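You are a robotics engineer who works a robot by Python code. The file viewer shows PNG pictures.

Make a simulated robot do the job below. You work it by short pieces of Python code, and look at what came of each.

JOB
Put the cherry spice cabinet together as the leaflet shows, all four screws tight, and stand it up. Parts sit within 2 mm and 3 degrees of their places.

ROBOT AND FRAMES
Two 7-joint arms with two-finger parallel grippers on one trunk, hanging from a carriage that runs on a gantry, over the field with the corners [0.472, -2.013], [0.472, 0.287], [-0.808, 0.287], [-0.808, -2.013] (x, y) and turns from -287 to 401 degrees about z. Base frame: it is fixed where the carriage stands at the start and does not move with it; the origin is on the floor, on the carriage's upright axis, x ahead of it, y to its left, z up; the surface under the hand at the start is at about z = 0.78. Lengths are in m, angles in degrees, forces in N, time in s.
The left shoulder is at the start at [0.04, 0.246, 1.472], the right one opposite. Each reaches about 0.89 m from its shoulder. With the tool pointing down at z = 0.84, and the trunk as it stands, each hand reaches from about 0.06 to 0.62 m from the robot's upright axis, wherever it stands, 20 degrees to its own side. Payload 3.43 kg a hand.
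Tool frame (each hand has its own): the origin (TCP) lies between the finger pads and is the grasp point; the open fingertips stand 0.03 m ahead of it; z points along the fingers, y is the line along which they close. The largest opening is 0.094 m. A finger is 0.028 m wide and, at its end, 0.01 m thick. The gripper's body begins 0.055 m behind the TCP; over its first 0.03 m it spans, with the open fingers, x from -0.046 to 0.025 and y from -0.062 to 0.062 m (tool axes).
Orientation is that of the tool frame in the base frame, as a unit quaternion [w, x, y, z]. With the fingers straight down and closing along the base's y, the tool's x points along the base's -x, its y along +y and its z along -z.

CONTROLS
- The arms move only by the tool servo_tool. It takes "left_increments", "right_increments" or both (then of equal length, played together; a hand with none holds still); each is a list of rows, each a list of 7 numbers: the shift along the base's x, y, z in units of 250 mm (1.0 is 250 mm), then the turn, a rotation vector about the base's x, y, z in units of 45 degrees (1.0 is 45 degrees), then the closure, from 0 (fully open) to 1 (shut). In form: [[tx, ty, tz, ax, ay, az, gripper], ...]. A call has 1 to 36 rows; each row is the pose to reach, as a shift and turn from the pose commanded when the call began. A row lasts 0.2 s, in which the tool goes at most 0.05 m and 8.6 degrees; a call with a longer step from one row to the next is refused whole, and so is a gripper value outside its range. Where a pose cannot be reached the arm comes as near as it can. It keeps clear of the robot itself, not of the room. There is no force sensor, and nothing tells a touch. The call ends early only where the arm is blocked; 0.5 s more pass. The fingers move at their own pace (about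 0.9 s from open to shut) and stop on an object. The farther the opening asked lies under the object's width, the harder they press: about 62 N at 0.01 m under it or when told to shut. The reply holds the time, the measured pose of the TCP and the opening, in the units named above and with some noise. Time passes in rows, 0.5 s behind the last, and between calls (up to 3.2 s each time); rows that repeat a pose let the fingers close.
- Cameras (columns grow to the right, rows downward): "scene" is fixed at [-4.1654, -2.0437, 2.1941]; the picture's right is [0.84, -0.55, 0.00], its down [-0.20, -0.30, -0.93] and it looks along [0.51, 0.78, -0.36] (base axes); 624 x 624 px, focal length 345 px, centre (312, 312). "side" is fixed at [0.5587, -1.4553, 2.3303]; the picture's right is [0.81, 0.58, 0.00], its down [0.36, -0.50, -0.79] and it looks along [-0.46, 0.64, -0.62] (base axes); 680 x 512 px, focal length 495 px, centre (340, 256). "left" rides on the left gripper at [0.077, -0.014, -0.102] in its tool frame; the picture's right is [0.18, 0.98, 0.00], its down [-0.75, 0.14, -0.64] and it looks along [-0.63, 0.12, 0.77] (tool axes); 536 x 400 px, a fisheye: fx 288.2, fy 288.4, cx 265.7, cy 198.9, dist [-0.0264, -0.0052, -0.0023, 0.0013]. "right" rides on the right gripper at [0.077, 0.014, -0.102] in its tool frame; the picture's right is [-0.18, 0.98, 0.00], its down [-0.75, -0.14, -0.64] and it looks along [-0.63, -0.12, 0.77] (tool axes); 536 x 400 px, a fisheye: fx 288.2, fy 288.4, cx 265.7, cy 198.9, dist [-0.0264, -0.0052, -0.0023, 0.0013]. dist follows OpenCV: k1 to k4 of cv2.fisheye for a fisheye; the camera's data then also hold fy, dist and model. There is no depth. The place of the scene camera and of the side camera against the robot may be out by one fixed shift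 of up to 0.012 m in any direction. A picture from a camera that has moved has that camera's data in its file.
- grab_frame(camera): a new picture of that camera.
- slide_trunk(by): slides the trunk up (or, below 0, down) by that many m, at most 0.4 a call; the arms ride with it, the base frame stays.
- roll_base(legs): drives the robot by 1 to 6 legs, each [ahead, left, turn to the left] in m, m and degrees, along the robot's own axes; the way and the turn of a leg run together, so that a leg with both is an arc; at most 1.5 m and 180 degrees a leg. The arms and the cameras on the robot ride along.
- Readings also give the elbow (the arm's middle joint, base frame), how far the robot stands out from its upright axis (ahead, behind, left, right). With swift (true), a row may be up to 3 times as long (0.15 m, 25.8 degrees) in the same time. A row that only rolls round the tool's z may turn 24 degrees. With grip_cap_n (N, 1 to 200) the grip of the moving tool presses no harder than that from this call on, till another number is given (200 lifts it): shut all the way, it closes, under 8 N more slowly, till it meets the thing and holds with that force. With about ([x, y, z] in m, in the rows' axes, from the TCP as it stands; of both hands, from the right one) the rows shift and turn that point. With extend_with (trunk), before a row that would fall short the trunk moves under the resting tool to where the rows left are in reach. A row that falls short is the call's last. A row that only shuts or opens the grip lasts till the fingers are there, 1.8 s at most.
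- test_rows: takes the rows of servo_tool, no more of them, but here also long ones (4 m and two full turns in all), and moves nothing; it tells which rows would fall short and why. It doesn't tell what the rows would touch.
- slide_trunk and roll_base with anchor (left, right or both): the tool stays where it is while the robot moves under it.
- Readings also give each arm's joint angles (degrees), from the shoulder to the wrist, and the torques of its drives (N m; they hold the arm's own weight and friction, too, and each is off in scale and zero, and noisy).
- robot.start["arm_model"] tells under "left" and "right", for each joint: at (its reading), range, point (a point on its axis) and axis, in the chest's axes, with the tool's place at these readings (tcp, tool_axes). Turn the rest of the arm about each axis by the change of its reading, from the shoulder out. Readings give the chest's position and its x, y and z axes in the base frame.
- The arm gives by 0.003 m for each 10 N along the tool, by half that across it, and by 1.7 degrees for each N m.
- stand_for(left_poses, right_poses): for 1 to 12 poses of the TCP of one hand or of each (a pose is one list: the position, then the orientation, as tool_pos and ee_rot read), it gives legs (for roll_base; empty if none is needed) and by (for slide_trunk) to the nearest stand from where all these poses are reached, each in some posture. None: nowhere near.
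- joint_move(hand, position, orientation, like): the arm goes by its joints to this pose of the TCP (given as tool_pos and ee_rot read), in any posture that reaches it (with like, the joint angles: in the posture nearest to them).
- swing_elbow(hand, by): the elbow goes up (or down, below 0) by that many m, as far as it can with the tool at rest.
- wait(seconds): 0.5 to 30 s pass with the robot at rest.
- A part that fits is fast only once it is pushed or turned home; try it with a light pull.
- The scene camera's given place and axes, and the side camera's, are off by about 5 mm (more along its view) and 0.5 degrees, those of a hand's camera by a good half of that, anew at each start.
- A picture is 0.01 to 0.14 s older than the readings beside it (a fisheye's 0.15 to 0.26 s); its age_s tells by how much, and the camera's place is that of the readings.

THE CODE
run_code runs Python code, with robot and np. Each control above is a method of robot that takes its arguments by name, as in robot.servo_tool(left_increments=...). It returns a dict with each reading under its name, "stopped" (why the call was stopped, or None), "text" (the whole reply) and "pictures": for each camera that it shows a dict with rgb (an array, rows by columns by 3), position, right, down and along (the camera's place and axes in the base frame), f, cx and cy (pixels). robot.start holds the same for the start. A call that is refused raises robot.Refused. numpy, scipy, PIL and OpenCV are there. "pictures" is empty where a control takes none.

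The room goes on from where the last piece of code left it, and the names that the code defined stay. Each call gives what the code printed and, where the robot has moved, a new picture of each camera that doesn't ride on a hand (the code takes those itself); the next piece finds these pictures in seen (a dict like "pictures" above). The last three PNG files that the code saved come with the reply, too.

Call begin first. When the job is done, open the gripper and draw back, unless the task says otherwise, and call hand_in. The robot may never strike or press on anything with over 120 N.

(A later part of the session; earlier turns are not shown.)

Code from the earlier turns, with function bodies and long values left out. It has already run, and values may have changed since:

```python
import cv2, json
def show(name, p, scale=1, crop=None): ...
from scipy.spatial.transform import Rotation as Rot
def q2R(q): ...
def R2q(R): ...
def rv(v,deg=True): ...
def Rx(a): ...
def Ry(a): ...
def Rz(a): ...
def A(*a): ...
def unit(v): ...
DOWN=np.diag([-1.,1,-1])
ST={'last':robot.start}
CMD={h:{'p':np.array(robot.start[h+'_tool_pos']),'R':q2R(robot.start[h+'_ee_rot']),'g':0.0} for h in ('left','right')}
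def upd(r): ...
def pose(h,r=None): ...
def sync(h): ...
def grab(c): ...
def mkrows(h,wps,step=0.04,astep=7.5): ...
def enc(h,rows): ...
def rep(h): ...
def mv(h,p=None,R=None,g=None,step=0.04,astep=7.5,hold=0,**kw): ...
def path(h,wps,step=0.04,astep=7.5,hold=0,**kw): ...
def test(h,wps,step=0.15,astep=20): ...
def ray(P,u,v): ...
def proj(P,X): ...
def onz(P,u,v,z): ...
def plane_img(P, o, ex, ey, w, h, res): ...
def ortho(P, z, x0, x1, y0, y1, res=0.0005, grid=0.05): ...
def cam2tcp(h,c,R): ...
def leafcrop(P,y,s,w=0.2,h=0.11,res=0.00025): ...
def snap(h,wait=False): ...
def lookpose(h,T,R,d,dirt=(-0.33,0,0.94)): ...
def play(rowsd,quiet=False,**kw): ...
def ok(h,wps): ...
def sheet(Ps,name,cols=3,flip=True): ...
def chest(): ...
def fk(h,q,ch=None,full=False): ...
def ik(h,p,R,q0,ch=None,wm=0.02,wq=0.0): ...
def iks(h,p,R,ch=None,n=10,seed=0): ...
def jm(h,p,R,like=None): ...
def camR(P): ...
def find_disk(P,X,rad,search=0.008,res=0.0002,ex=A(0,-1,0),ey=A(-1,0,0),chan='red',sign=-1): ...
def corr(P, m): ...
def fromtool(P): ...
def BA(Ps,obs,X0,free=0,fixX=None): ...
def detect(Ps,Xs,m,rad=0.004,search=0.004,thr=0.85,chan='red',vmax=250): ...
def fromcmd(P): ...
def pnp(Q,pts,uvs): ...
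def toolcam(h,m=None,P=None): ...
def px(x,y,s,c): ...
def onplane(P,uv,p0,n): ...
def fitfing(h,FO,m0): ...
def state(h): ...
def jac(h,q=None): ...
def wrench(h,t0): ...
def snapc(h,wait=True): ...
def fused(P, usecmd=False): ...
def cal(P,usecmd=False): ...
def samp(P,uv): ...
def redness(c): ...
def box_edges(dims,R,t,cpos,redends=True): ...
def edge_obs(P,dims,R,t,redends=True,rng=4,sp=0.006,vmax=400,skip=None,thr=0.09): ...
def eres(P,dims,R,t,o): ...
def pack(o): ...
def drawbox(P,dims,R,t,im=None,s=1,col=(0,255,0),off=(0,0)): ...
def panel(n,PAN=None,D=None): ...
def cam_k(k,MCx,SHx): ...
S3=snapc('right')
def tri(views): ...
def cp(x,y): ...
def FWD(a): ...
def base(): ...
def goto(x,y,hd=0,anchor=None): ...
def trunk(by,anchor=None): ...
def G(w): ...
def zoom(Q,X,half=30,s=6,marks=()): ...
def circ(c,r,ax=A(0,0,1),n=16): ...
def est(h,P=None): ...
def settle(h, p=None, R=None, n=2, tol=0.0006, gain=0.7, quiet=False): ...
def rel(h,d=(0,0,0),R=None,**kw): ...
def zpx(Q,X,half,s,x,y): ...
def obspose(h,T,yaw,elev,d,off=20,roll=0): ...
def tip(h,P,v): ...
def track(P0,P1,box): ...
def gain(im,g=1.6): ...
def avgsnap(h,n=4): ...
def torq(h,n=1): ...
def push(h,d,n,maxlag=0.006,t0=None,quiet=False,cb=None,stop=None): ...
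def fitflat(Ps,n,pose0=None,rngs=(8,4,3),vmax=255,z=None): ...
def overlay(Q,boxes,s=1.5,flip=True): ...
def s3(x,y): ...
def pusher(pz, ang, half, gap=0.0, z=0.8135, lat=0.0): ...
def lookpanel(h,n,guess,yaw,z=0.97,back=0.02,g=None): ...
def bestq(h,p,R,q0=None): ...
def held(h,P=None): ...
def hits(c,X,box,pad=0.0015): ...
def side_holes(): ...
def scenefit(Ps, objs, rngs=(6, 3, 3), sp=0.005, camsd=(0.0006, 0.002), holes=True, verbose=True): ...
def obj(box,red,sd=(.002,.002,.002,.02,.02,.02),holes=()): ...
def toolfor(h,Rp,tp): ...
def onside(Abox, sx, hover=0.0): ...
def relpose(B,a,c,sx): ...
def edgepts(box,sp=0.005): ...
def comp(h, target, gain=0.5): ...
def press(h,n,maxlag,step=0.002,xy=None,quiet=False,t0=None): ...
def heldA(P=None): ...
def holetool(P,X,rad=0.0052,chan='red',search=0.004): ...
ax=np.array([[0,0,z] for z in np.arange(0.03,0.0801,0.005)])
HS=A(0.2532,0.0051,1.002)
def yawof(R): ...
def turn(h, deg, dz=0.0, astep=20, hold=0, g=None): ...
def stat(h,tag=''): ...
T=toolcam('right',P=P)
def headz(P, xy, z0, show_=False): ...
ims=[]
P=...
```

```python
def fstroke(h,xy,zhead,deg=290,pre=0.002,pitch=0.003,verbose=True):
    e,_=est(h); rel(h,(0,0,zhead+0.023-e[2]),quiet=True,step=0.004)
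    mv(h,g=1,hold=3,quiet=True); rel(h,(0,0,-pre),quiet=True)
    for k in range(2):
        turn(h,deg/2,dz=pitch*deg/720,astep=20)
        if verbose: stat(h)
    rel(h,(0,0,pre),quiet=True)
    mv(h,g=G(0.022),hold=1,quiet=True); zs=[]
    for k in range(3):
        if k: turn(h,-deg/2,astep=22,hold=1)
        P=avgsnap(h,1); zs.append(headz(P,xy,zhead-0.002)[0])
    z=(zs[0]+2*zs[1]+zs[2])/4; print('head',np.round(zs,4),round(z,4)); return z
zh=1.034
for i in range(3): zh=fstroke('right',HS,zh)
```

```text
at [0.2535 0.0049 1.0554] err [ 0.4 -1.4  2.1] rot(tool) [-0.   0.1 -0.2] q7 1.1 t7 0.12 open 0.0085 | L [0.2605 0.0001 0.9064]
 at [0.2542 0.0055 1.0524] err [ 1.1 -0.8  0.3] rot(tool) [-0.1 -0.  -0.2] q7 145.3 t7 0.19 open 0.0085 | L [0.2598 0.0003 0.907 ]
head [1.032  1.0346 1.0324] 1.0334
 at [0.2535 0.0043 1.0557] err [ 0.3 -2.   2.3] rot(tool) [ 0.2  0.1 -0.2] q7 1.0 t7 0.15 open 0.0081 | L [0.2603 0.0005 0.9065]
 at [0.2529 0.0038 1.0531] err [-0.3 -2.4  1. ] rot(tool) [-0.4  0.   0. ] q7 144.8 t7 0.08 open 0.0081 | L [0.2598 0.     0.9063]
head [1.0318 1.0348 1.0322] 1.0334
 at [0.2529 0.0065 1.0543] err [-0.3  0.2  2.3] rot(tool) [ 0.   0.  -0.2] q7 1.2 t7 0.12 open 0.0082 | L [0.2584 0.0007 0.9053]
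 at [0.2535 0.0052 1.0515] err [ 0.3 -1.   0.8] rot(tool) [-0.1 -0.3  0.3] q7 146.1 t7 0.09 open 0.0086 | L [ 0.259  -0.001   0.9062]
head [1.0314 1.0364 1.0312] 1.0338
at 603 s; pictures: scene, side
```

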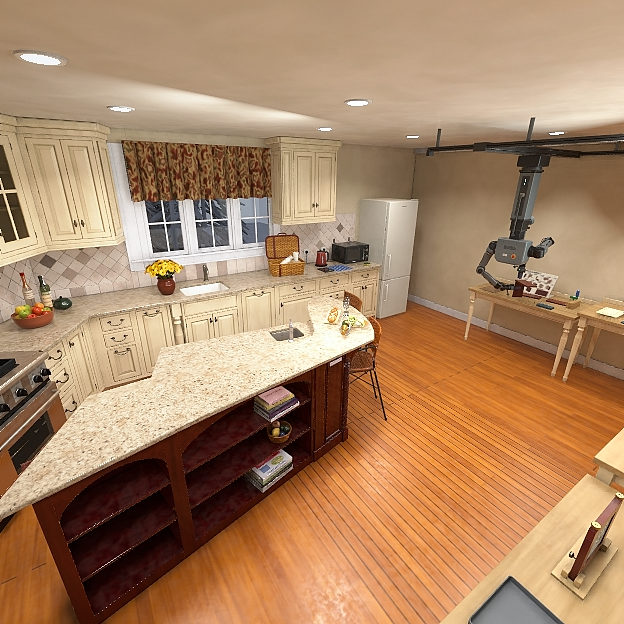

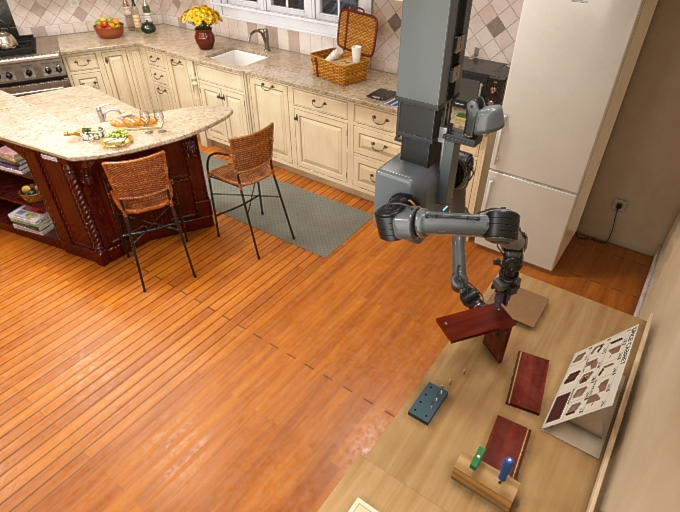

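```python
rel('right',(0,0,0.07),step=0.015,quiet=True)
KEY=A(0.4269,-0.5486,0.9167); BLUE=A(0.5104,-0.5443,0.9764)
w=[((0.30,-0.15,1.14),Rz(250)@DOWN,0),((0.36,-0.40,1.10),Rz(170)@DOWN,0),(KEY+[0,0,0.12],Rz(90)@DOWN,0)]
if ok('right',w): path('right',w,hold=1)
K1=avgsnap('right',2)
mv('right',KEY+[0,0,0.12],Rz(30)@DOWN,hold=1,quiet=True); K2=avgsnap('right',2)
mv('right',KEY+[-0.04,0,0.07],Rz(10)@DOWN,hold=1,quiet=True); K3=avgsnap('right',2)
show('a',np.hstack([K['rgb'][:260,80:460][::-1,::-1] for K in (K1,K3)]),2)
```

```text
right p [ 0.4256 -0.5533  1.0389] err mm [-1.3 -4.7  2.2] rot [-0.1 -0.1  0. ] open 0.0941 q [89.5, 50.2, -118.7, 58.0, -64.6, 14.5, 11.6] t 611.2
at 616 s; pictures: scene, side, a.png
```

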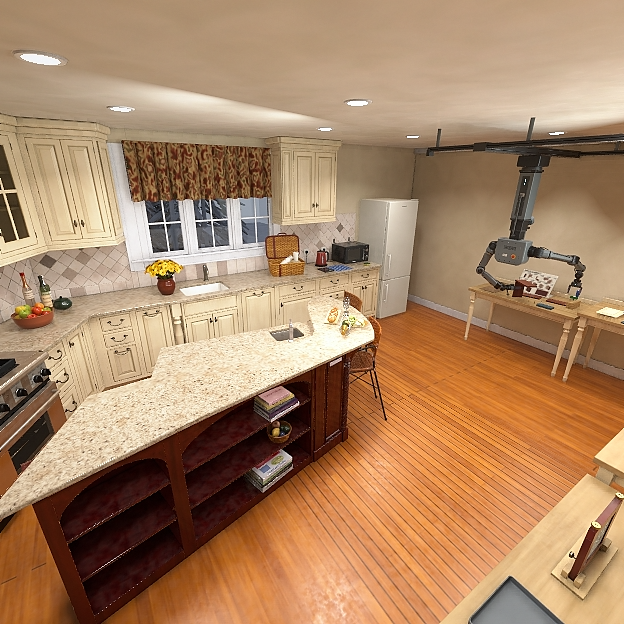

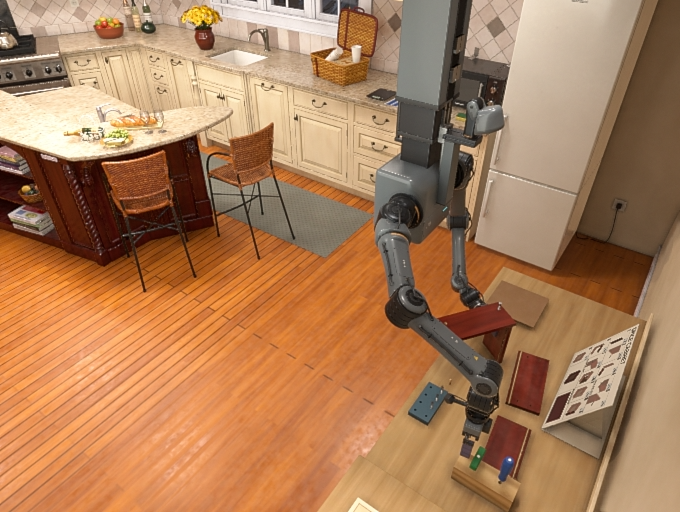

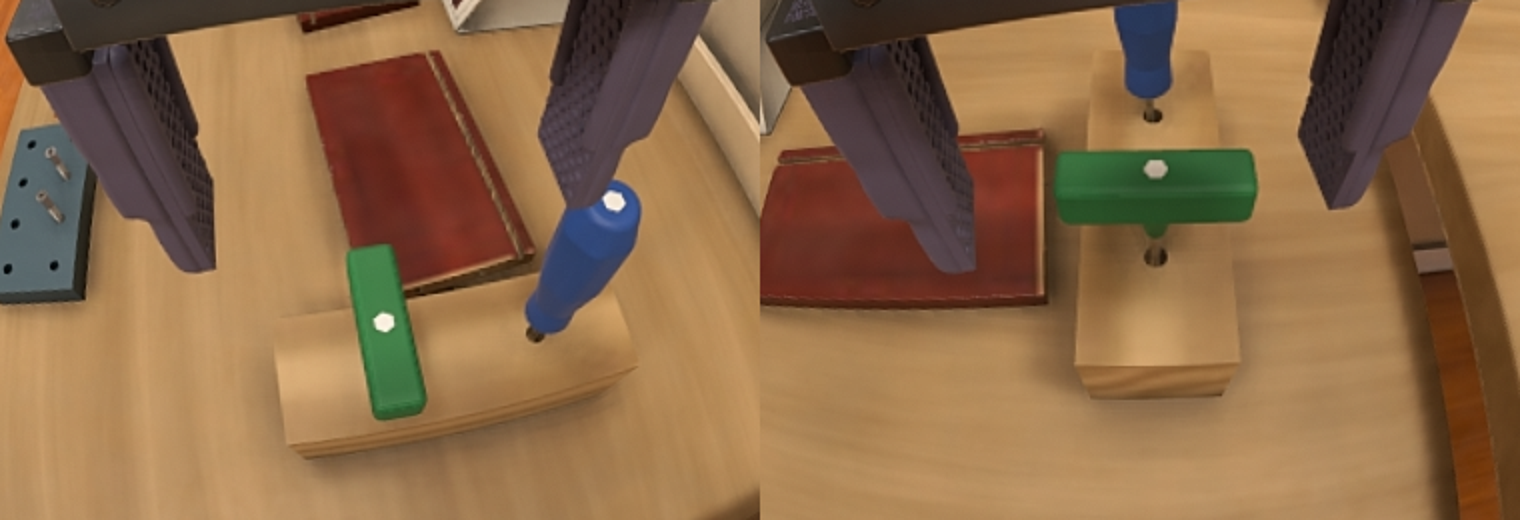

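```python
def kp(x,y):
    c=759-((x+.5)/2-.5)
    if x<760: return cal(K1),A(80+379-((x+.5)/2-.5),259-((y+.5)/2-.5))
    return cal(K3),A(80+379-((x-760+.5)/2-.5),259-((y+.5)/2-.5))
KT,r_=tri([kp(384,322),kp(1155,169),(cal(S3,1),s3(530,165))]); print('key top',KT,r_)
print('blue top',tri([kp(614,201),(cal(S3,1),s3(350,84))]))
KH,r_=tri([kp(1155,257),(cal(S3,1),s3(545,262))]); print('key hole',KH,r_)
print('blue hole',tri([kp(535,334),kp(1152,115),(cal(S3,1),s3(404,283))]))
show('a',np.hstack([ortho(cal(K),KT[2],KT[0]-.03,KT[0]+.03,KT[1]-.05,KT[1]+.05,0.0002,0.01) for K in (K1,K2,K3)]))
```

```text
key top [ 0.4248 -0.552   0.9144] [1.4, 1.3, 0.5]
blue top (array([ 0.5093, -0.5482,  0.9746]), [0.5, 0.3])
key hole [ 0.4217 -0.5517  0.8486] [0.5, 0.4]
blue hole (array([ 0.5068, -0.5526,  0.8481]), [1.4, 1.3, 0.2])
at 616 s; pictures: a.png
```

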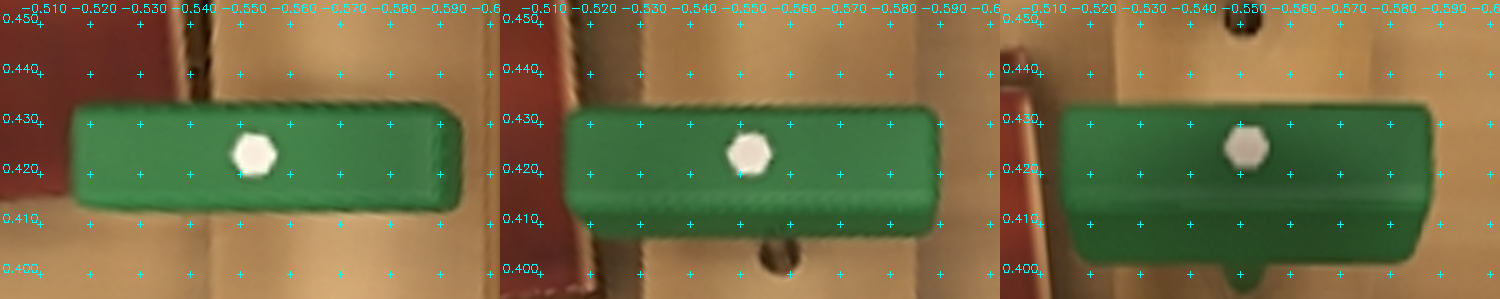

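```python
kg=A(0.4232,-0.552,0.8874); RK=Rz(90)@DOWN
path('right',[(kg+[-0.03,0,0.13],Rz(50)@DOWN,G(0.045)),(kg+[0,0,0.13],RK,None)],quiet=True)
mv('right',kg+[0,0,0.065],step=0.012,quiet=True); settle('right',kg+[0,0,0.065],RK,n=2)
rel('right',(0,0,-0.04),step=0.008,quiet=True)
o=push('right',(0,0,-0.005),5,maxlag=0.004,quiet=True); print(o[-1]); settle('right',kg,RK,n=1)
P=avgsnap('right',2); T=toolcam('right',P=P); im1=zoom(T,(0,0,0.0),80,2.5,[circ((0,0,-0.027),.004)])if False else zoom(T,(0,0,0.0),80,3,[circ((0,0,-0.027),.004)])
mv('right',g=G(0.03),hold=1,quiet=True); mv('right',g=1,hold=4)
KGRIP=est('right')[0]; print(KGRIP)
rel('right',(0,0,0.03),step=0.005); rel('right',(0,0,0.07),step=0.01,hold=1)
P=avgsnap('right',2); T=toolcam('right',P=P); ax=np.array([[0,0,z] for z in np.arange(0.03,0.1301,0.01)])
show('a',np.hstack([im1,zoom(T,(0,0,0.08),40,6,[ax])]))
```

```text
settle right [-1.   1.2  0.9] [ 0.13 -0.07  0.24]
  settle right [ 1.1 -0.2 -0.9] [0.14 0.01 0.23]
  settle right [ 0.2 -1.1  0.1] [ 0.16 -0.11  0.21]
(array([ 0.4232, -0.5522,  0.8865]), np.float64(-0.0009046783016918303), array([11.0346, -6.1405, -4.4901,  0.7115,  3.3208,  0.2877]))
  settle right [-0.   0.5  0.6] [ 0.11 -0.03  0.21]
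  settle right [ 1.9  0.1 -0.6] [ 0.12 -0.13  0.22]
right p [ 0.4221 -0.5531  0.8887] err mm [-1.2 -2.1  0.9] rot [-0.2  0.  -0.2] open 0.0256 q [67.6, 34.3, -120.5, 28.6, -49.5, 24.9, 9.6] t 633.3
[ 0.4221 -0.5517  0.8881]
right p [ 0.424  -0.5504  0.9185] err mm [0.7 0.6 0.7] rot [-0.2  0.2 -0.2] open 0.0256 q [72.7, 39.2, -120.1, 38.5, -51.6, 20.9, 11.0] t 634.9
right p [ 0.4238 -0.5524  0.9883] err mm [ 0.5 -1.4  0.5] rot [-0.2  0.2 -0.2] open 0.0256 q [82.2, 47.0, -117.7, 51.9, -59.6, 15.3, 10.9] t 636.8
at 637 s; pictures: scene, side, a.png
```

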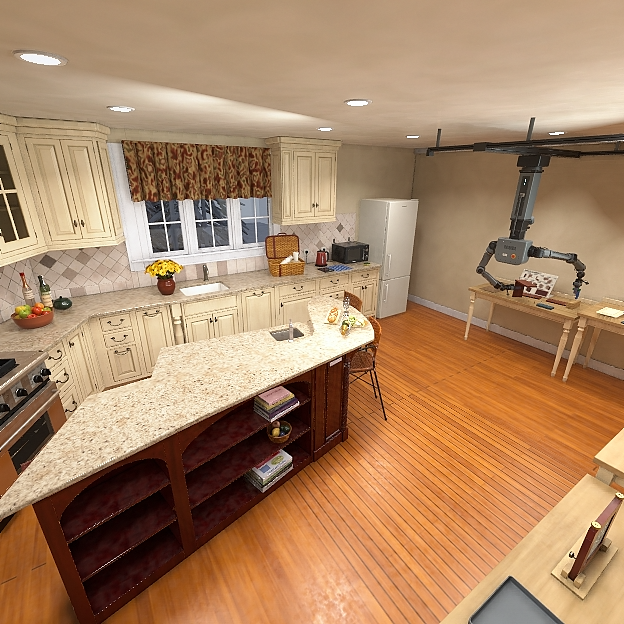

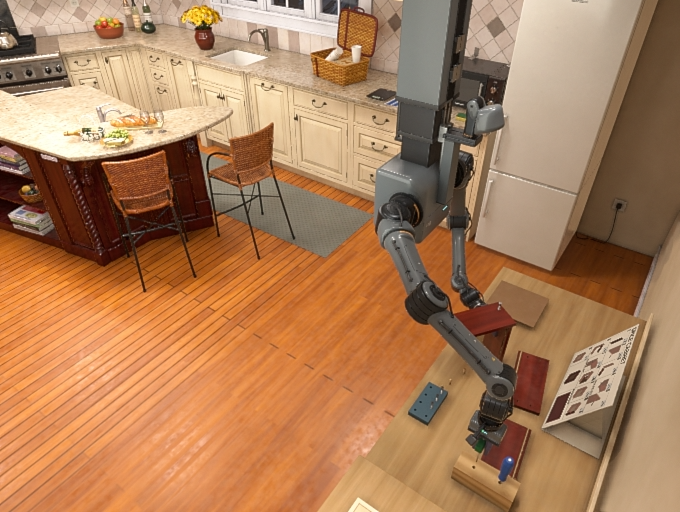

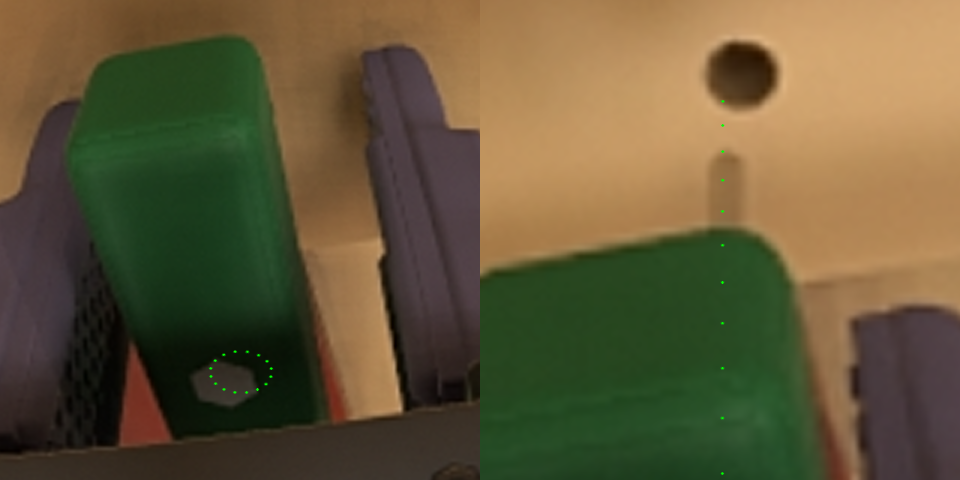

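```python
KP=A(0.345,0.05,1.01)
w=[((0.40,-0.45,1.17),None,None),((0.36,-0.15,1.18),Rz(130)@DOWN,None),((KP[0],KP[1],1.18),Rz(145)@DOWN,None),(KP,None,None)]
if ok('right',w): path('right',w,step=0.03,quiet=True)
settle('right',KP,n=1)
KV=[];ims=[]
for yaw in (145,55,145,235,325):
    d=(yawof(CMD['right']['R'])-yaw+180)%360-180
    if abs(d)>1: turn('right',d,astep=20,hold=1)
    PL=avgsnap('left',3); e,Re=est('right'); KV.append((PL,e,Re))
    ims.append(zoom(cal(PL),KP-[0,0,0.09],25,8,[np.array([KP-[0,0,z] for z in np.arange(0.07,0.111,0.005)])])[::-1,::-1][:,80:320])
show('a',gain(np.hstack(ims),1.3)); show('b',PL['rgb'][::-1,::-1])
```

```text
settle right [0.2 1.6 0.3] [ 0.03  0.01 -0.22]
  settle right [-0.3  1.6 -0.5] [ 0.01  0.03 -0.2 ]
at 655 s; pictures: scene, side, a.png, b.png
```

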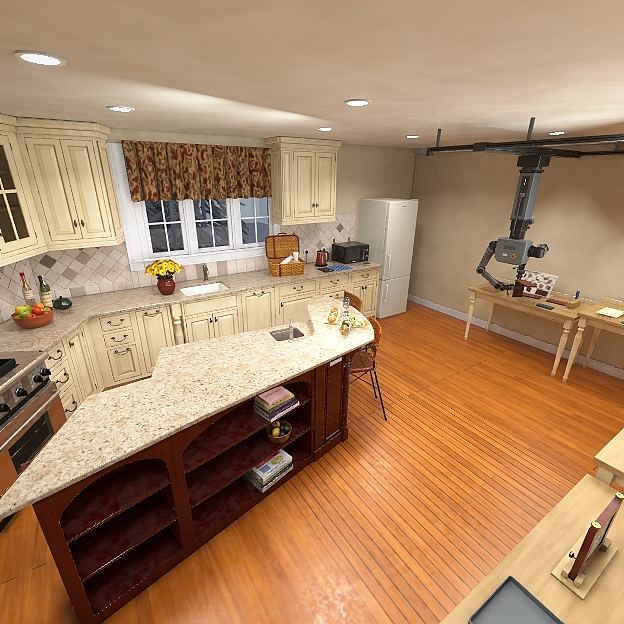

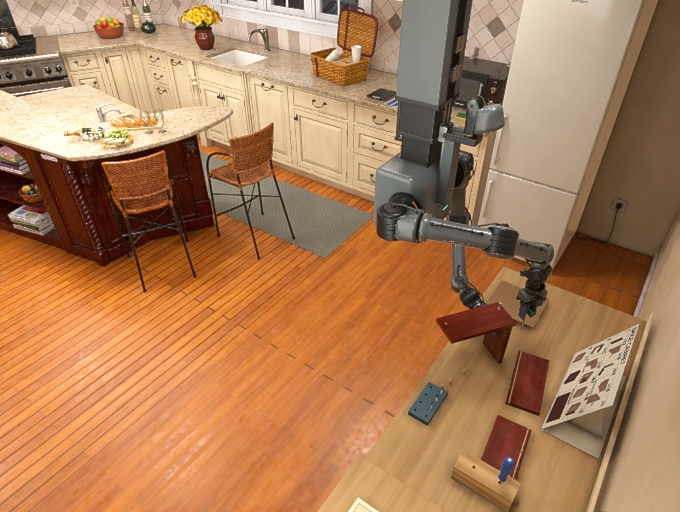

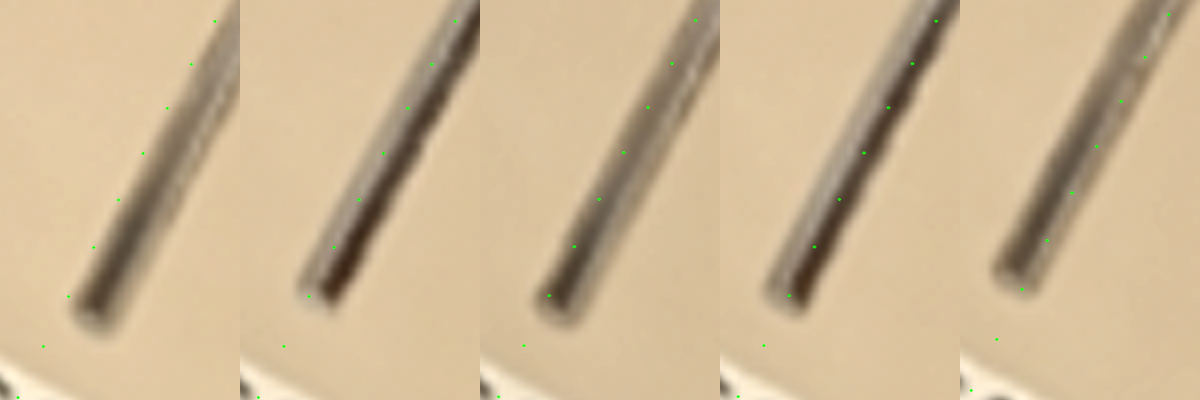

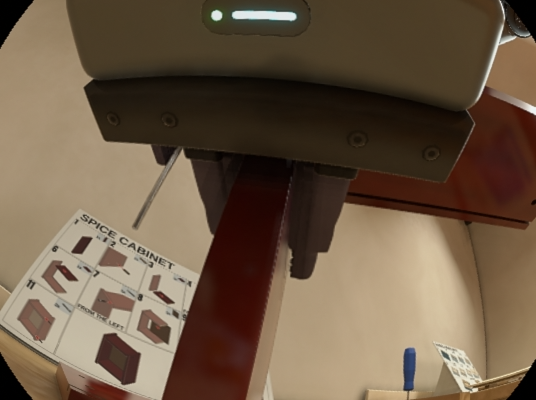

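```python
KTIP=A(0.00095,0.0006,0.1016)
HD=A(0.2525,0.0052,1.0335)
rel('right',(0,0,0.16),step=0.02,quiet=True)
tgt=HD+[0,0,KTIP[2]+0.014]
mv('right',tgt+[0,0,0.02],step=0.02,quiet=True); mv('right',tgt,step=0.005,quiet=True); settle('right',tgt,n=1)
HV=[];ims=[]
for d in (0,90,90,-180):
    if d: turn('right',d,astep=20,hold=1)
    P=avgsnap('right',3); HV.append(P); Q=cal(P); ims.append(zoom(Q,HD,16,10,[circ(HD,.0051),HD]))
show('a',gain(np.hstack(ims),1.3))
```

```text
settle right [ 0.8 -0.   0.1] [-0.14  0.04  0.18]
  settle right [-0.8 -0.4 -1.4] [-0.17  0.01  0.11]
at 669 s; pictures: scene, side, a.png
```

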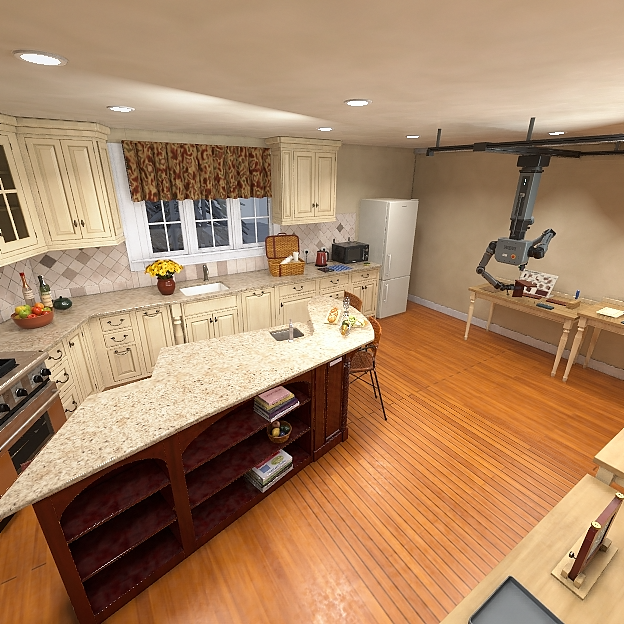

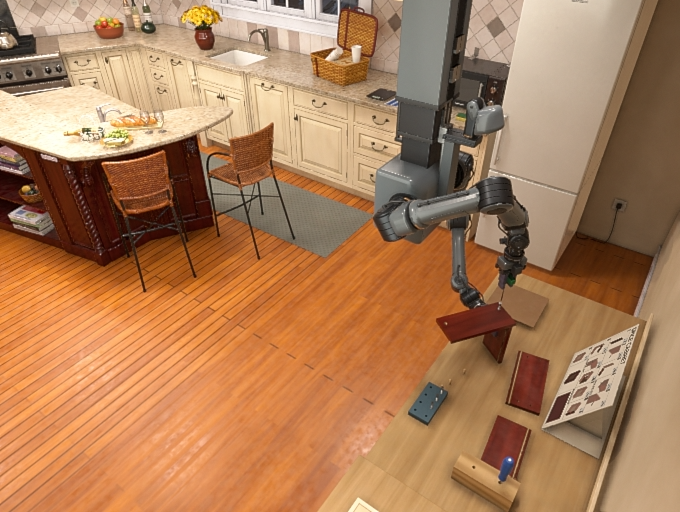

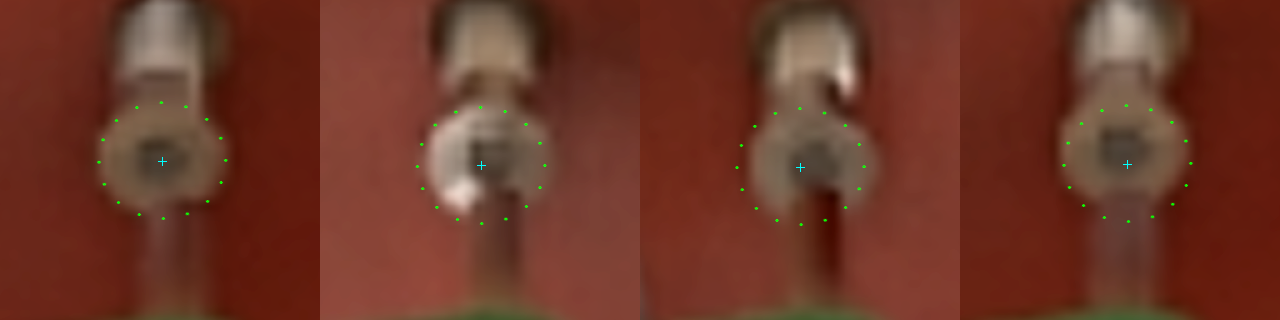

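```python
def headfind(P,X,r=0.0051,search=0.003):
    Q=cal(P); res=0.0001; w=2*(search+0.0075); o=np.array(X)+[w/2,w/2,0]
    im=plane_img(Q,o,A(0,-1,0),A(-1,0,0),w,w,res).astype(np.float32)
    f=np.clip((0.42-redness(im))/0.25,0,1) if np.median(redness(im))>0.25 else im.mean(2)/100
    k=72; yy,xx=np.mgrid[-k:k+1,-k:k+1]*res; rr=np.hypot(xx,yy)
    dv=unit((Q['position']-X)*[1,1,0]); ang=np.abs(-yy*dv[0]-xx*dv[1])/np.maximum(rr,1e-6)
    t=((rr>r-0.0018)&(rr<r)).astype(np.float32)-((rr>=r)&(rr<r+0.0018))*(r-0.0009)/(r+0.0009)
    t=(t*(ang<0.8)).astype(np.float32)
    m=cv2.matchTemplate(f.astype(np.float32),t,cv2.TM_CCORR); j,i=np.unravel_index(m.argmax(),m.shape)
    return o+A(-(j+k)*res,-(i+k)*res,0)
for P,(x,y) in zip(HV,[(163,159),(170,160),(174,163),(165,148)]):
    Q=cal(P); Y=onz(Q,*zpx(Q,HD,16,10,x,y),HD[2]); Y2=headfind(P,HD); e,Re=est('right',P); print(Y,Y2,np.round(Re.T@(Y-e)*1000,2),np.round(Re.T@(Y2-e)*1000,2))
```

```text
[0.2525 0.0054 1.0335] [0.2521 0.0054 1.0335] [  0.35  -0.84 117.03] [  0.68  -1.02 117.03]
[0.2534 0.005  1.0335] [0.2534 0.0053 1.0335] [ -0.12  -0.36 115.47] [  0.16  -0.5  115.48]
[0.2519 0.0042 1.0335] [0.2521 0.0043 1.0335] [ -0.63  -0.13 115.99] [ -0.54  -0.32 115.99]
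[0.2514 0.0061 1.0335] [0.2512 0.006  1.0335] [  0.39   0.15 116.68] [  0.54  -0.05 116.68]
at 669 s; pictures: none, as the robot has not moved
```

```python
rel('right',CMD['right']['R']@A(-0.0005,-0.00055,0)+[0,0,-0.009],step=0.003,hold=1)
P=avgsnap('right',3); im1=zoom(cal(P),HD,16,10); Y2=headfind(P,HD); e,Re=est('right',P); print(np.round(Re.T@(Y2-e)*1000,2))
o=push('right',(0,0,-0.0012),14,maxlag=0.003)
P=avgsnap('right',3); im2=zoom(cal(P),HD,16,10); Y2=headfind(P,HD); e,Re=est('right',P); print(np.round(Re.T@(Y2-e)*1000,2))
show('a',gain(np.hstack([im1,im2]),1.3))
```

```text
right p [0.2524 0.0024 1.1418] err mm [-0.7 -2.   1.6] rot [ 0.3  0.1 -0.3] open 0.0256 q [122.9, -6.1, -127.7, 109.0, -41.4, 19.1, -122.1] t 670.3
[  1.3    0.47 107.9 ]
0 cmd [0.2531 0.0044 1.139 ] at [0.2511 0.0024 1.1404] lag 1.4 F [-1. -2.  0.] rot [ 0.2  0.2 -0.3] 
1 cmd [0.2531 0.0044 1.1378] at [0.2517 0.003  1.1383] lag 0.5 F [ 0.  2. -2.] rot [ 0.3  0.  -0.3] 
2 cmd [0.2531 0.0044 1.1366] at [0.2525 0.0039 1.1365] lag -0.1 F [ 0.  1. -1.] rot [ 0.3  0.1 -0.3] 
3 cmd [0.2531 0.0044 1.1354] at [0.2535 0.0038 1.136 ] lag 0.6 F [ 0.  2. -2.] rot [ 0.3  0.1 -0.3] 
4 cmd [0.2531 0.0044 1.1342] at [0.2538 0.0041 1.1354] lag 1.2 F [ 0.  0. -2.] rot [ 0.3  0.2 -0.3] 
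5 cmd [0.2531 0.0044 1.133 ] at [0.2526 0.0051 1.1332] lag 0.3 F [0. 1. 0.] rot [ 0.3  0.2 -0.3] 
6 cmd [0.2531 0.0044 1.1318] at [0.2533 0.0052 1.1329] lag 1.2 F [ 1.  1. -2.] rot [ 0.3  0.1 -0. ] 
7 cmd [0.2531 0.0044 1.1306] at [0.2534 0.0054 1.1329] lag 2.4 F [ 0.  0. -4.] rot [ 0.3  0.1 -0. ] 
8 cmd [0.2531 0.0044 1.1294] at [0.2541 0.005  1.1325] lag 3.1 F [-1. -2. -9.] rot [ 0.4  0.1 -0. ] 
[ 1.05  0.24 98.98]
at 677 s; pictures: scene, side, a.png
```

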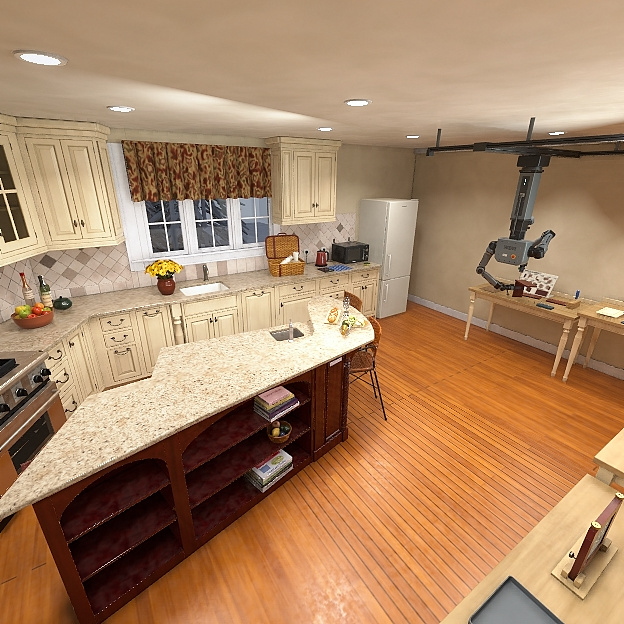

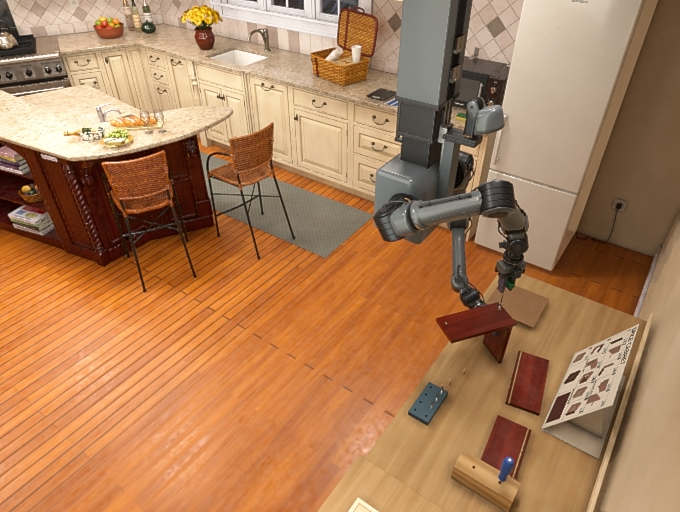

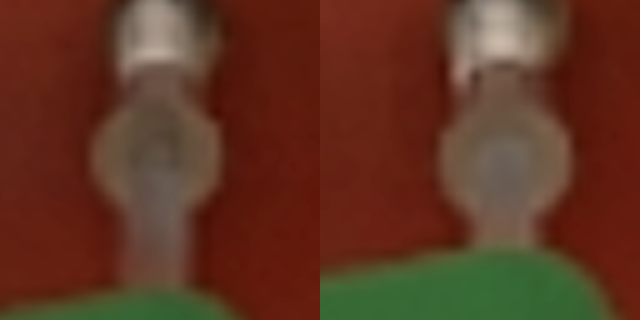

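```python
for i in range(10):
    turn('right',29,dz=0.00024,astep=10); stat('right',i)
P=avgsnap('right',3); show('a',gain(zoom(cal(P),HD,20,10),1.3))
```

```text
0 at [0.2531 0.0039 1.1332] err [ 0.  -0.5  4.1] rot(tool) [-0.3  0.  -0.5] q7 -96.0 t7 0.16 open 0.0256 | L [ 0.2596 -0.0002  0.9064]
1 at [0.2536 0.0029 1.1329] err [ 0.5 -1.6  4. ] rot(tool) [-0.   0.2 -0.5] q7 -69.4 t7 0.17 open 0.0256 | L [ 0.2597 -0.0003  0.9064]
2 at [0.2531 0.0039 1.1329] err [-0.  -0.5  4.3] rot(tool) [-0.   0.2 -0.5] q7 -42.0 t7 0.18 open 0.0256 | L [ 0.2598 -0.0001  0.9064]
3 at [0.2527 0.0051 1.132 ] err [-0.4  0.7  3.6] rot(tool) [ 0.2 -0.1 -0.6] q7 -15.1 t7 0.17 open 0.0256 | L [ 0.2597 -0.0003  0.9064]
4 at [0.2516 0.0048 1.1317] err [-1.5  0.4  3.6] rot(tool) [-0.1 -0.  -0.4] q7 13.1 t7 0.14 open 0.0256 | L [ 0.2596 -0.0004  0.9064]
5 at [0.2531 0.0037 1.1313] err [-0.  -0.7  3.3] rot(tool) [ 0.1 -0.3 -0.5] q7 40.2 t7 0.22 open 0.0256 | L [ 0.2595 -0.0005  0.9064]
6 at [0.2528 0.0046 1.1304] err [-0.3  0.2  2.7] rot(tool) [-0.2  0.  -0.6] q7 69.1 t7 0.22 open 0.0256 | L [ 0.2596 -0.0004  0.9064]
7 at [0.253  0.0033 1.1305] err [-0.1 -1.1  3.1] rot(tool) [-0.2 -0.6 -0.5] q7 97.8 t7 0.19 open 0.0256 | L [ 0.2596 -0.0004  0.9064]
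8 at [0.2527 0.0039 1.1306] err [-0.5 -0.5  3.4] rot(tool) [-0.  -0.  -0.2] q7 127.2 t7 0.2 open 0.0256 | L [ 0.2595 -0.0006  0.9064]
9 at [0.253  0.004  1.1295] err [-0.1 -0.4  2.6] rot(tool) [-0.4 -0.1 -0.5] q7 156.1 t7 0.28 open 0.0256 | L [ 0.2597 -0.0003  0.9064]
at 690 s; pictures: scene, side, a.png
```

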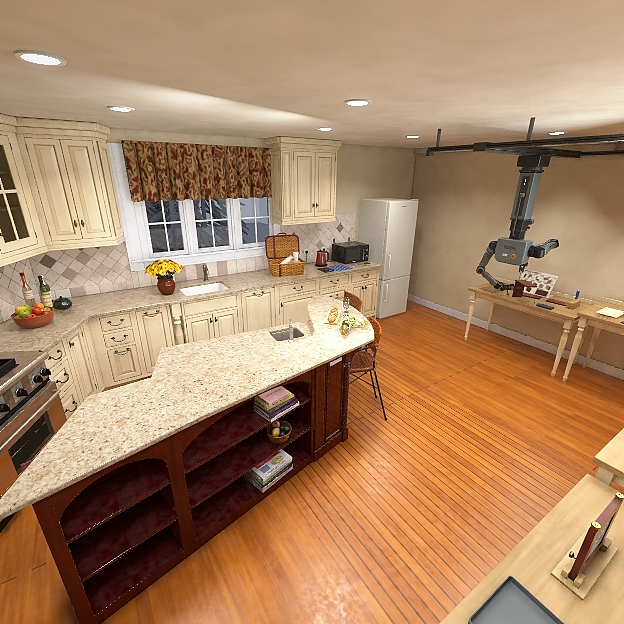

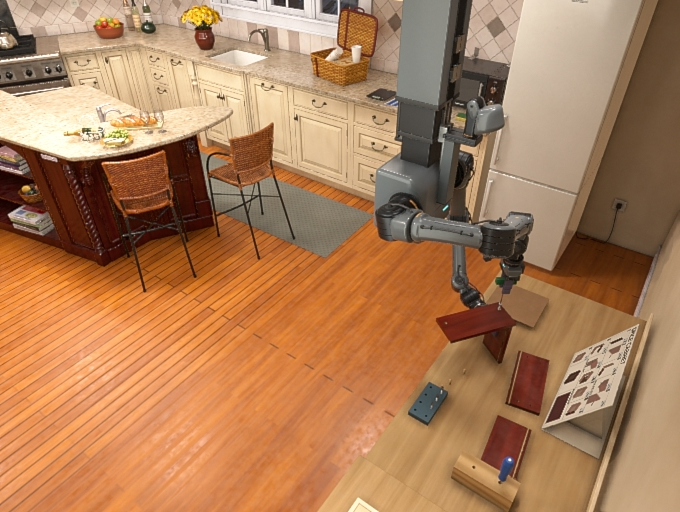

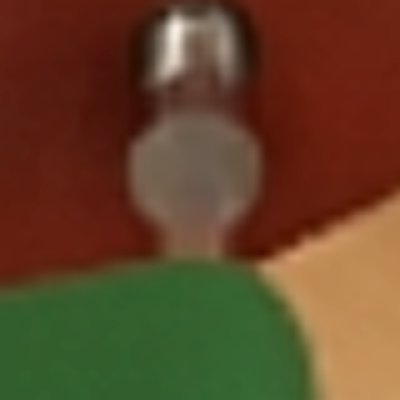

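```python
SOCK=0.0025
def aim(h,hd,tipv,n=3,tol=0.0004,verbose=False):
    for i in range(n):
        P=avgsnap(h,2); Y=headfind(P,hd); e,Re=est(h,P); d=Re.T@(Y-e)-tipv; d[2]=0
        if verbose: print('   aim',np.round(d*1000,2))
        if np.linalg.norm(d)<tol: break
        rel(h,Re@d*0.9,quiet=True)
    return Y,d
def seat(h,zexp,verbose=False):
    e=est(h)[0]; off=e[2]-CMD[h]['p'][2]
    mv(h,A(*CMD[h]['p'][:2],zexp+0.003),step=0.002,quiet=True)
    mv(h,A(*CMD[h]['p'][:2],zexp-0.0035),step=0.001,quiet=True,hold=1)
    return est(h)[0][2]
def kstroke(h,S,deg=300,n=4,tmax=0.9,back=None):
    # S: dict(hd=head top centre, z=seated TCP height)
    back=deg if back is None else back
    mv(h,A(*CMD[h]['p'][:2],S['z']),quiet=True); turn(h,-1.0)
    mv(h,A(*CMD[h]['p'][:2],S['z']+0.0095),step=0.003,quiet=True)
    turn(h,-(back-1),astep=22,hold=1); rel(h,(0,0,-0.001),quiet=True)
    S['hd'][2]=S['z']-KTIP[2]+SOCK
    Y,d=aim(h,S['hd'],KTIP); S['hd'][:2]=0.7*S['hd'][:2]+0.3*Y[:2]
    z=seat(h,S['z']); log=['seat %.1f aim %.1f'%((z-S['z'])*1000,np.linalg.norm(d)*1000)]
    for k in range(n):
        turn(h,deg/n,dz=PITCH*deg/n/360,astep=15); e,Re=est(h); t7=ST['last'][h+'_joint torques'][6]; lagr=-np.degrees(Rot.from_matrix(CMD[h]['R'].T@Re).as_rotvec()[2])
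        log.append('z %.4f lag %.1f t %.2f r %.1f'%(e[2],(e[2]-CMD[h]['p'][2])*1000,t7,lagr)); S['z']=e[2]; S['t']=t7; S['r']=lagr
        if t7>tmax: break
    print(' | '.join(log),'| head %.1f'%((S['z']-KTIP[2]+SOCK-S['top'])*1000))
PITCH=0.0037
S1_=dict(hd=A(0.2523,0.0052,1.030),z=1.1298,top=1.002)
for i in range(2): kstroke('right',S1_)
P=avgsnap('right',3); show('a',gain(zoom(cal(P),S1_['hd'],20,10),1.3))
```

```text
seat 1.0 aim 0.9 | z 1.1299 lag 4.4 t 0.26 r 0.6 | z 1.1295 lag 4.7 t 0.19 r 0.8 | z 1.1292 lag 5.2 t 0.23 r 0.6 | z 1.1290 lag 5.8 t 0.29 r 0.6 | head 27.9
seat -0.5 aim 0.7 | z 1.1284 lag 3.6 t 0.36 r 0.4 | z 1.1280 lag 4.0 t 0.35 r 0.4 | z 1.1267 lag 3.5 t 0.39 r 0.5 | z 1.1251 lag 2.7 t 0.38 r 0.7 | head 24.0
at 725 s; pictures: scene, side, a.png
```

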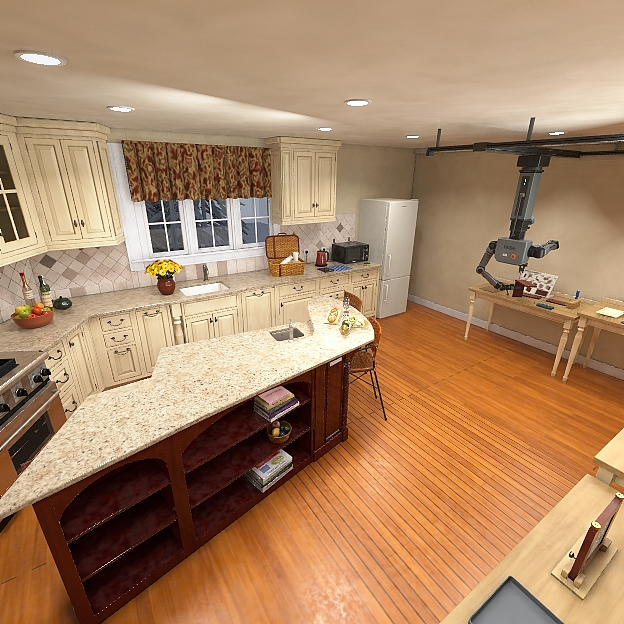

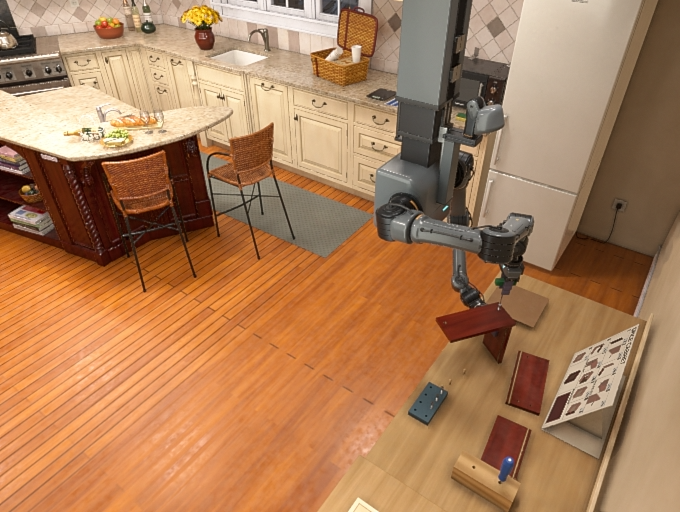

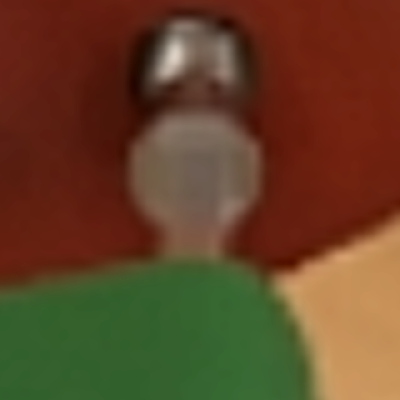

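```python
PITCH=0.003
def headh(S): return S['z']-KTIP[2]+SOCK-S['top']
for i in range(9):
    kstroke('right',S1_,tmax=1.3)
    if headh(S1_)<0.0055 or S1_['t']>1.3: break
P=avgsnap('right',3); show('a',gain(zoom(cal(P),S1_['hd'],20,10),1.3)); rep('left')
```

```text
seat 0.1 aim 1.0 | z 1.1246 lag 3.7 t 0.40 r 0.8 | z 1.1247 lag 4.4 t 0.46 r 0.9 | z 1.1237 lag 4.1 t 0.46 r 1.1 | z 1.1233 lag 4.2 t 0.48 r 1.3 | head 22.2
seat 2.8 aim 0.9 | z 1.1257 lag 6.6 t 0.06 r 0.4 | z 1.1230 lag 4.4 t 0.48 r 0.9 | z 1.1228 lag 4.9 t 0.54 r 1.0 | z 1.1217 lag 4.4 t 0.50 r 0.8 | head 20.6
seat 0.4 aim 0.4 | z 1.1208 lag 3.3 t 0.57 r 1.0 | z 1.1202 lag 3.2 t 0.52 r 1.2 | z 1.1199 lag 3.6 t 0.50 r 1.0 | z 1.1187 lag 3.0 t 0.60 r 1.2 | head 17.6
seat 0.6 aim 0.1 | z 1.1186 lag 4.0 t 0.65 r 1.4 | z 1.1176 lag 3.6 t 0.66 r 1.2 | z 1.1181 lag 4.8 t 0.69 r 1.1 | z 1.1163 lag 3.6 t 0.71 r 1.6 | head 15.2
seat 1.2 aim 0.6 | z 1.1161 lag 4.0 t 0.76 r 1.4 | z 1.1159 lag 4.4 t 0.77 r 1.7 | z 1.1156 lag 4.6 t 0.74 r 1.5 | z 1.1146 lag 4.3 t 0.79 r 1.2 | head 13.5
seat 2.3 aim 0.6 | z 1.1169 lag 6.5 t 0.01 r 0.0 | z 1.1140 lag 4.2 t 0.81 r 1.3 | z 1.1135 lag 4.3 t 0.85 r 1.1 | z 1.1122 lag 3.6 t 0.82 r 1.1 | head 11.1
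seat 1.1 aim 0.4 | z 1.1127 lag 4.6 t 0.82 r 1.6 | z 1.1120 lag 4.6 t 0.83 r 1.7 | z 1.1102 lag 3.4 t 0.81 r 1.7 | z 1.1108 lag 4.6 t 0.95 r 1.6 | head 9.7
seat 1.3 aim 1.5 | z 1.1098 lag 3.2 t 0.82 r 1.8 | z 1.1094 lag 3.4 t 0.95 r 2.0 | z 1.1097 lag 4.3 t 0.92 r 1.3 | z 1.1081 lag 3.3 t 0.93 r 1.6 | head 7.0
seat 1.0 aim 0.4 | z 1.1084 lag 4.4 t 1.01 r 2.3 | z 1.1075 lag 4.1 t 0.99 r 1.7 | z 1.1069 lag 4.2 t 1.07 r 2.3 | z 1.1066 lag 4.5 t 1.12 r 1.8 | head 5.5
left p [0.2593 0.0004 0.906 ] err mm [-0.1  0.4  0.7] rot [-0.3 -0.4 -1.7] open 0.02 q [-2.3, 25.2, -61.9, 80.4, 30.3, 25.3, 24.7] t 879.5
at 880 s; pictures: scene, side, a.png
```

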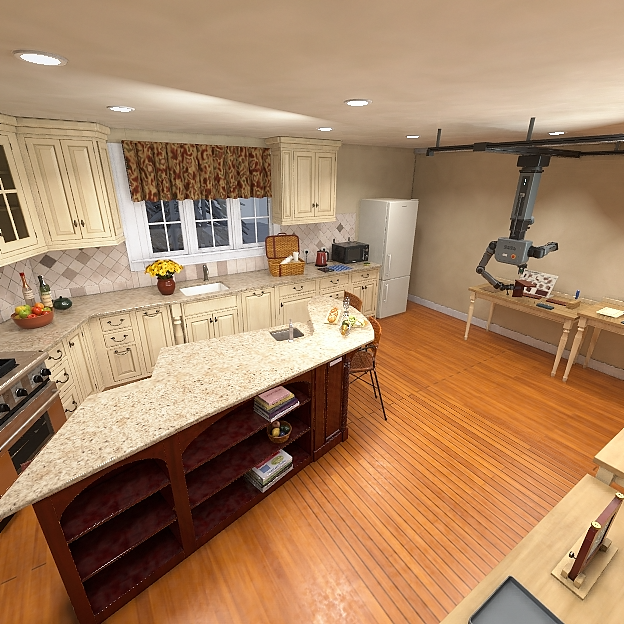

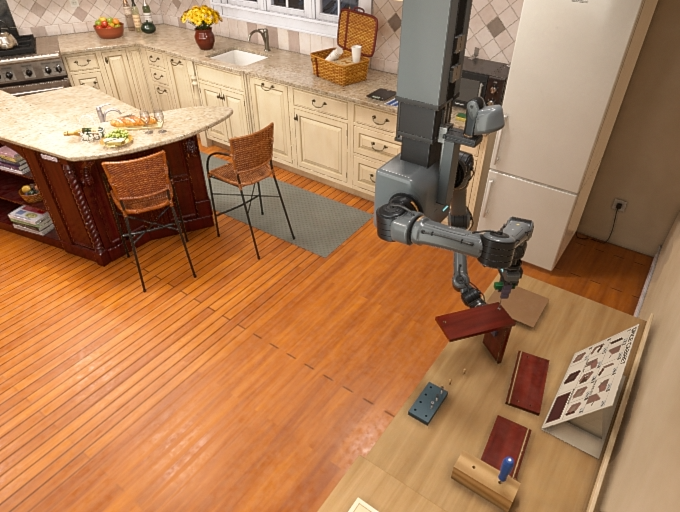

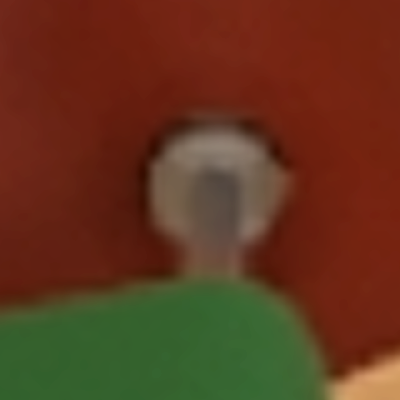

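```python
def kstroke(h,S,deg=300,n=4,tmax=0.9,back=None,lift=True):
    back=deg if back is None else back
    if lift:
        mv(h,A(*CMD[h]['p'][:2],S['z']),quiet=True); un=1.0+S.get('unw',3.4)*S.get('t',0); turn(h,-un)
        mv(h,A(*CMD[h]['p'][:2],S['z']+0.0095),step=0.003,quiet=True)
        if back>0: turn(h,-back,astep=22,hold=1)
        rel(h,(0,0,-0.001),quiet=True)
    S['hd'][2]=S['z']-KTIP[2]+SOCK
    Y,d=aim(h,S['hd'],KTIP); S['hd'][:2]=0.7*S['hd'][:2]+0.3*Y[:2]
    z=seat(h,S['z']); log=['seat %.1f aim %.1f'%((z-S['z'])*1000,np.linalg.norm(d)*1000)]; S['turned']=0
    for k in range(n):
        turn(h,deg/n,dz=PITCH*deg/n/360,astep=15); e,Re=est(h); r=ST['last']; t7=r[h+'_joint torques'][6]; lagr=-np.degrees(Rot.from_matrix(CMD[h]['R'].T@Re).as_rotvec()[2])
        log.append('%.1f t%.2f r%.1f o%.1f'%((e[2]-KTIP[2]+SOCK-S['top'])*1000,t7,lagr,r[h+'_opening']*1000)); S['z']=e[2]; S['t']=t7; S['r']=lagr; S['turned']+=deg/n
        if t7>tmax or r[h+'_opening']>S.get('omax',0.029): break
    print(' | '.join(log),'q7',r[h+'_joint angles'][6])
kstroke('right',S1_,n=10,tmax=1.6)
if S1_['t']<1.6 and S1_['turned']>299: kstroke('right',S1_,n=15,tmax=1.6)
P=avgsnap('right',3); show('a',gain(zoom(cal(P),S1_['hd'],20,10),1.3)); rep('left'); print(S1_)
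```

```text
seat -1.2 aim 0.3 | 4.3 t1.10 r2.1 o25.6 | 3.6 t1.11 r2.1 o25.6 | 4.4 t1.10 r1.9 o25.6 | 4.2 t1.08 r1.7 o25.6 | 3.8 t1.06 r1.6 o25.6 | 4.4 t1.17 r1.7 o25.6 | 3.0 t1.04 r1.4 o25.6 | 3.4 t1.14 r1.5 o25.6 | 2.7 t1.15 r1.9 o25.6 | 2.1 t1.01 r1.8 o25.6 q7 148.2
seat 0.1 aim 1.1 | 2.0 t1.15 r2.3 o25.6 | 2.2 t1.22 r2.4 o25.6 | 1.8 t1.14 r2.2 o25.6 | 2.7 t1.89 r3.4 o25.4 q7 -72.2
left p [ 0.26   -0.0004  0.9048] err mm [ 0.6 -0.4 -0.5] rot [-0.3 -0.2 -2.9] open 0.02 q [-1.6, 25.9, -62.3, 80.7, 29.3, 25.4, 25.0] t 915.5
{'hd': array([0.2511, 0.0059, 1.0041]), 'z': np.float64(1.1037503024383275), 'top': 1.002, 't': 1.89, 'r': np.float64(3.4275215882068713), 'turned': 80.0}
at 916 s; pictures: scene, side, a.png
```

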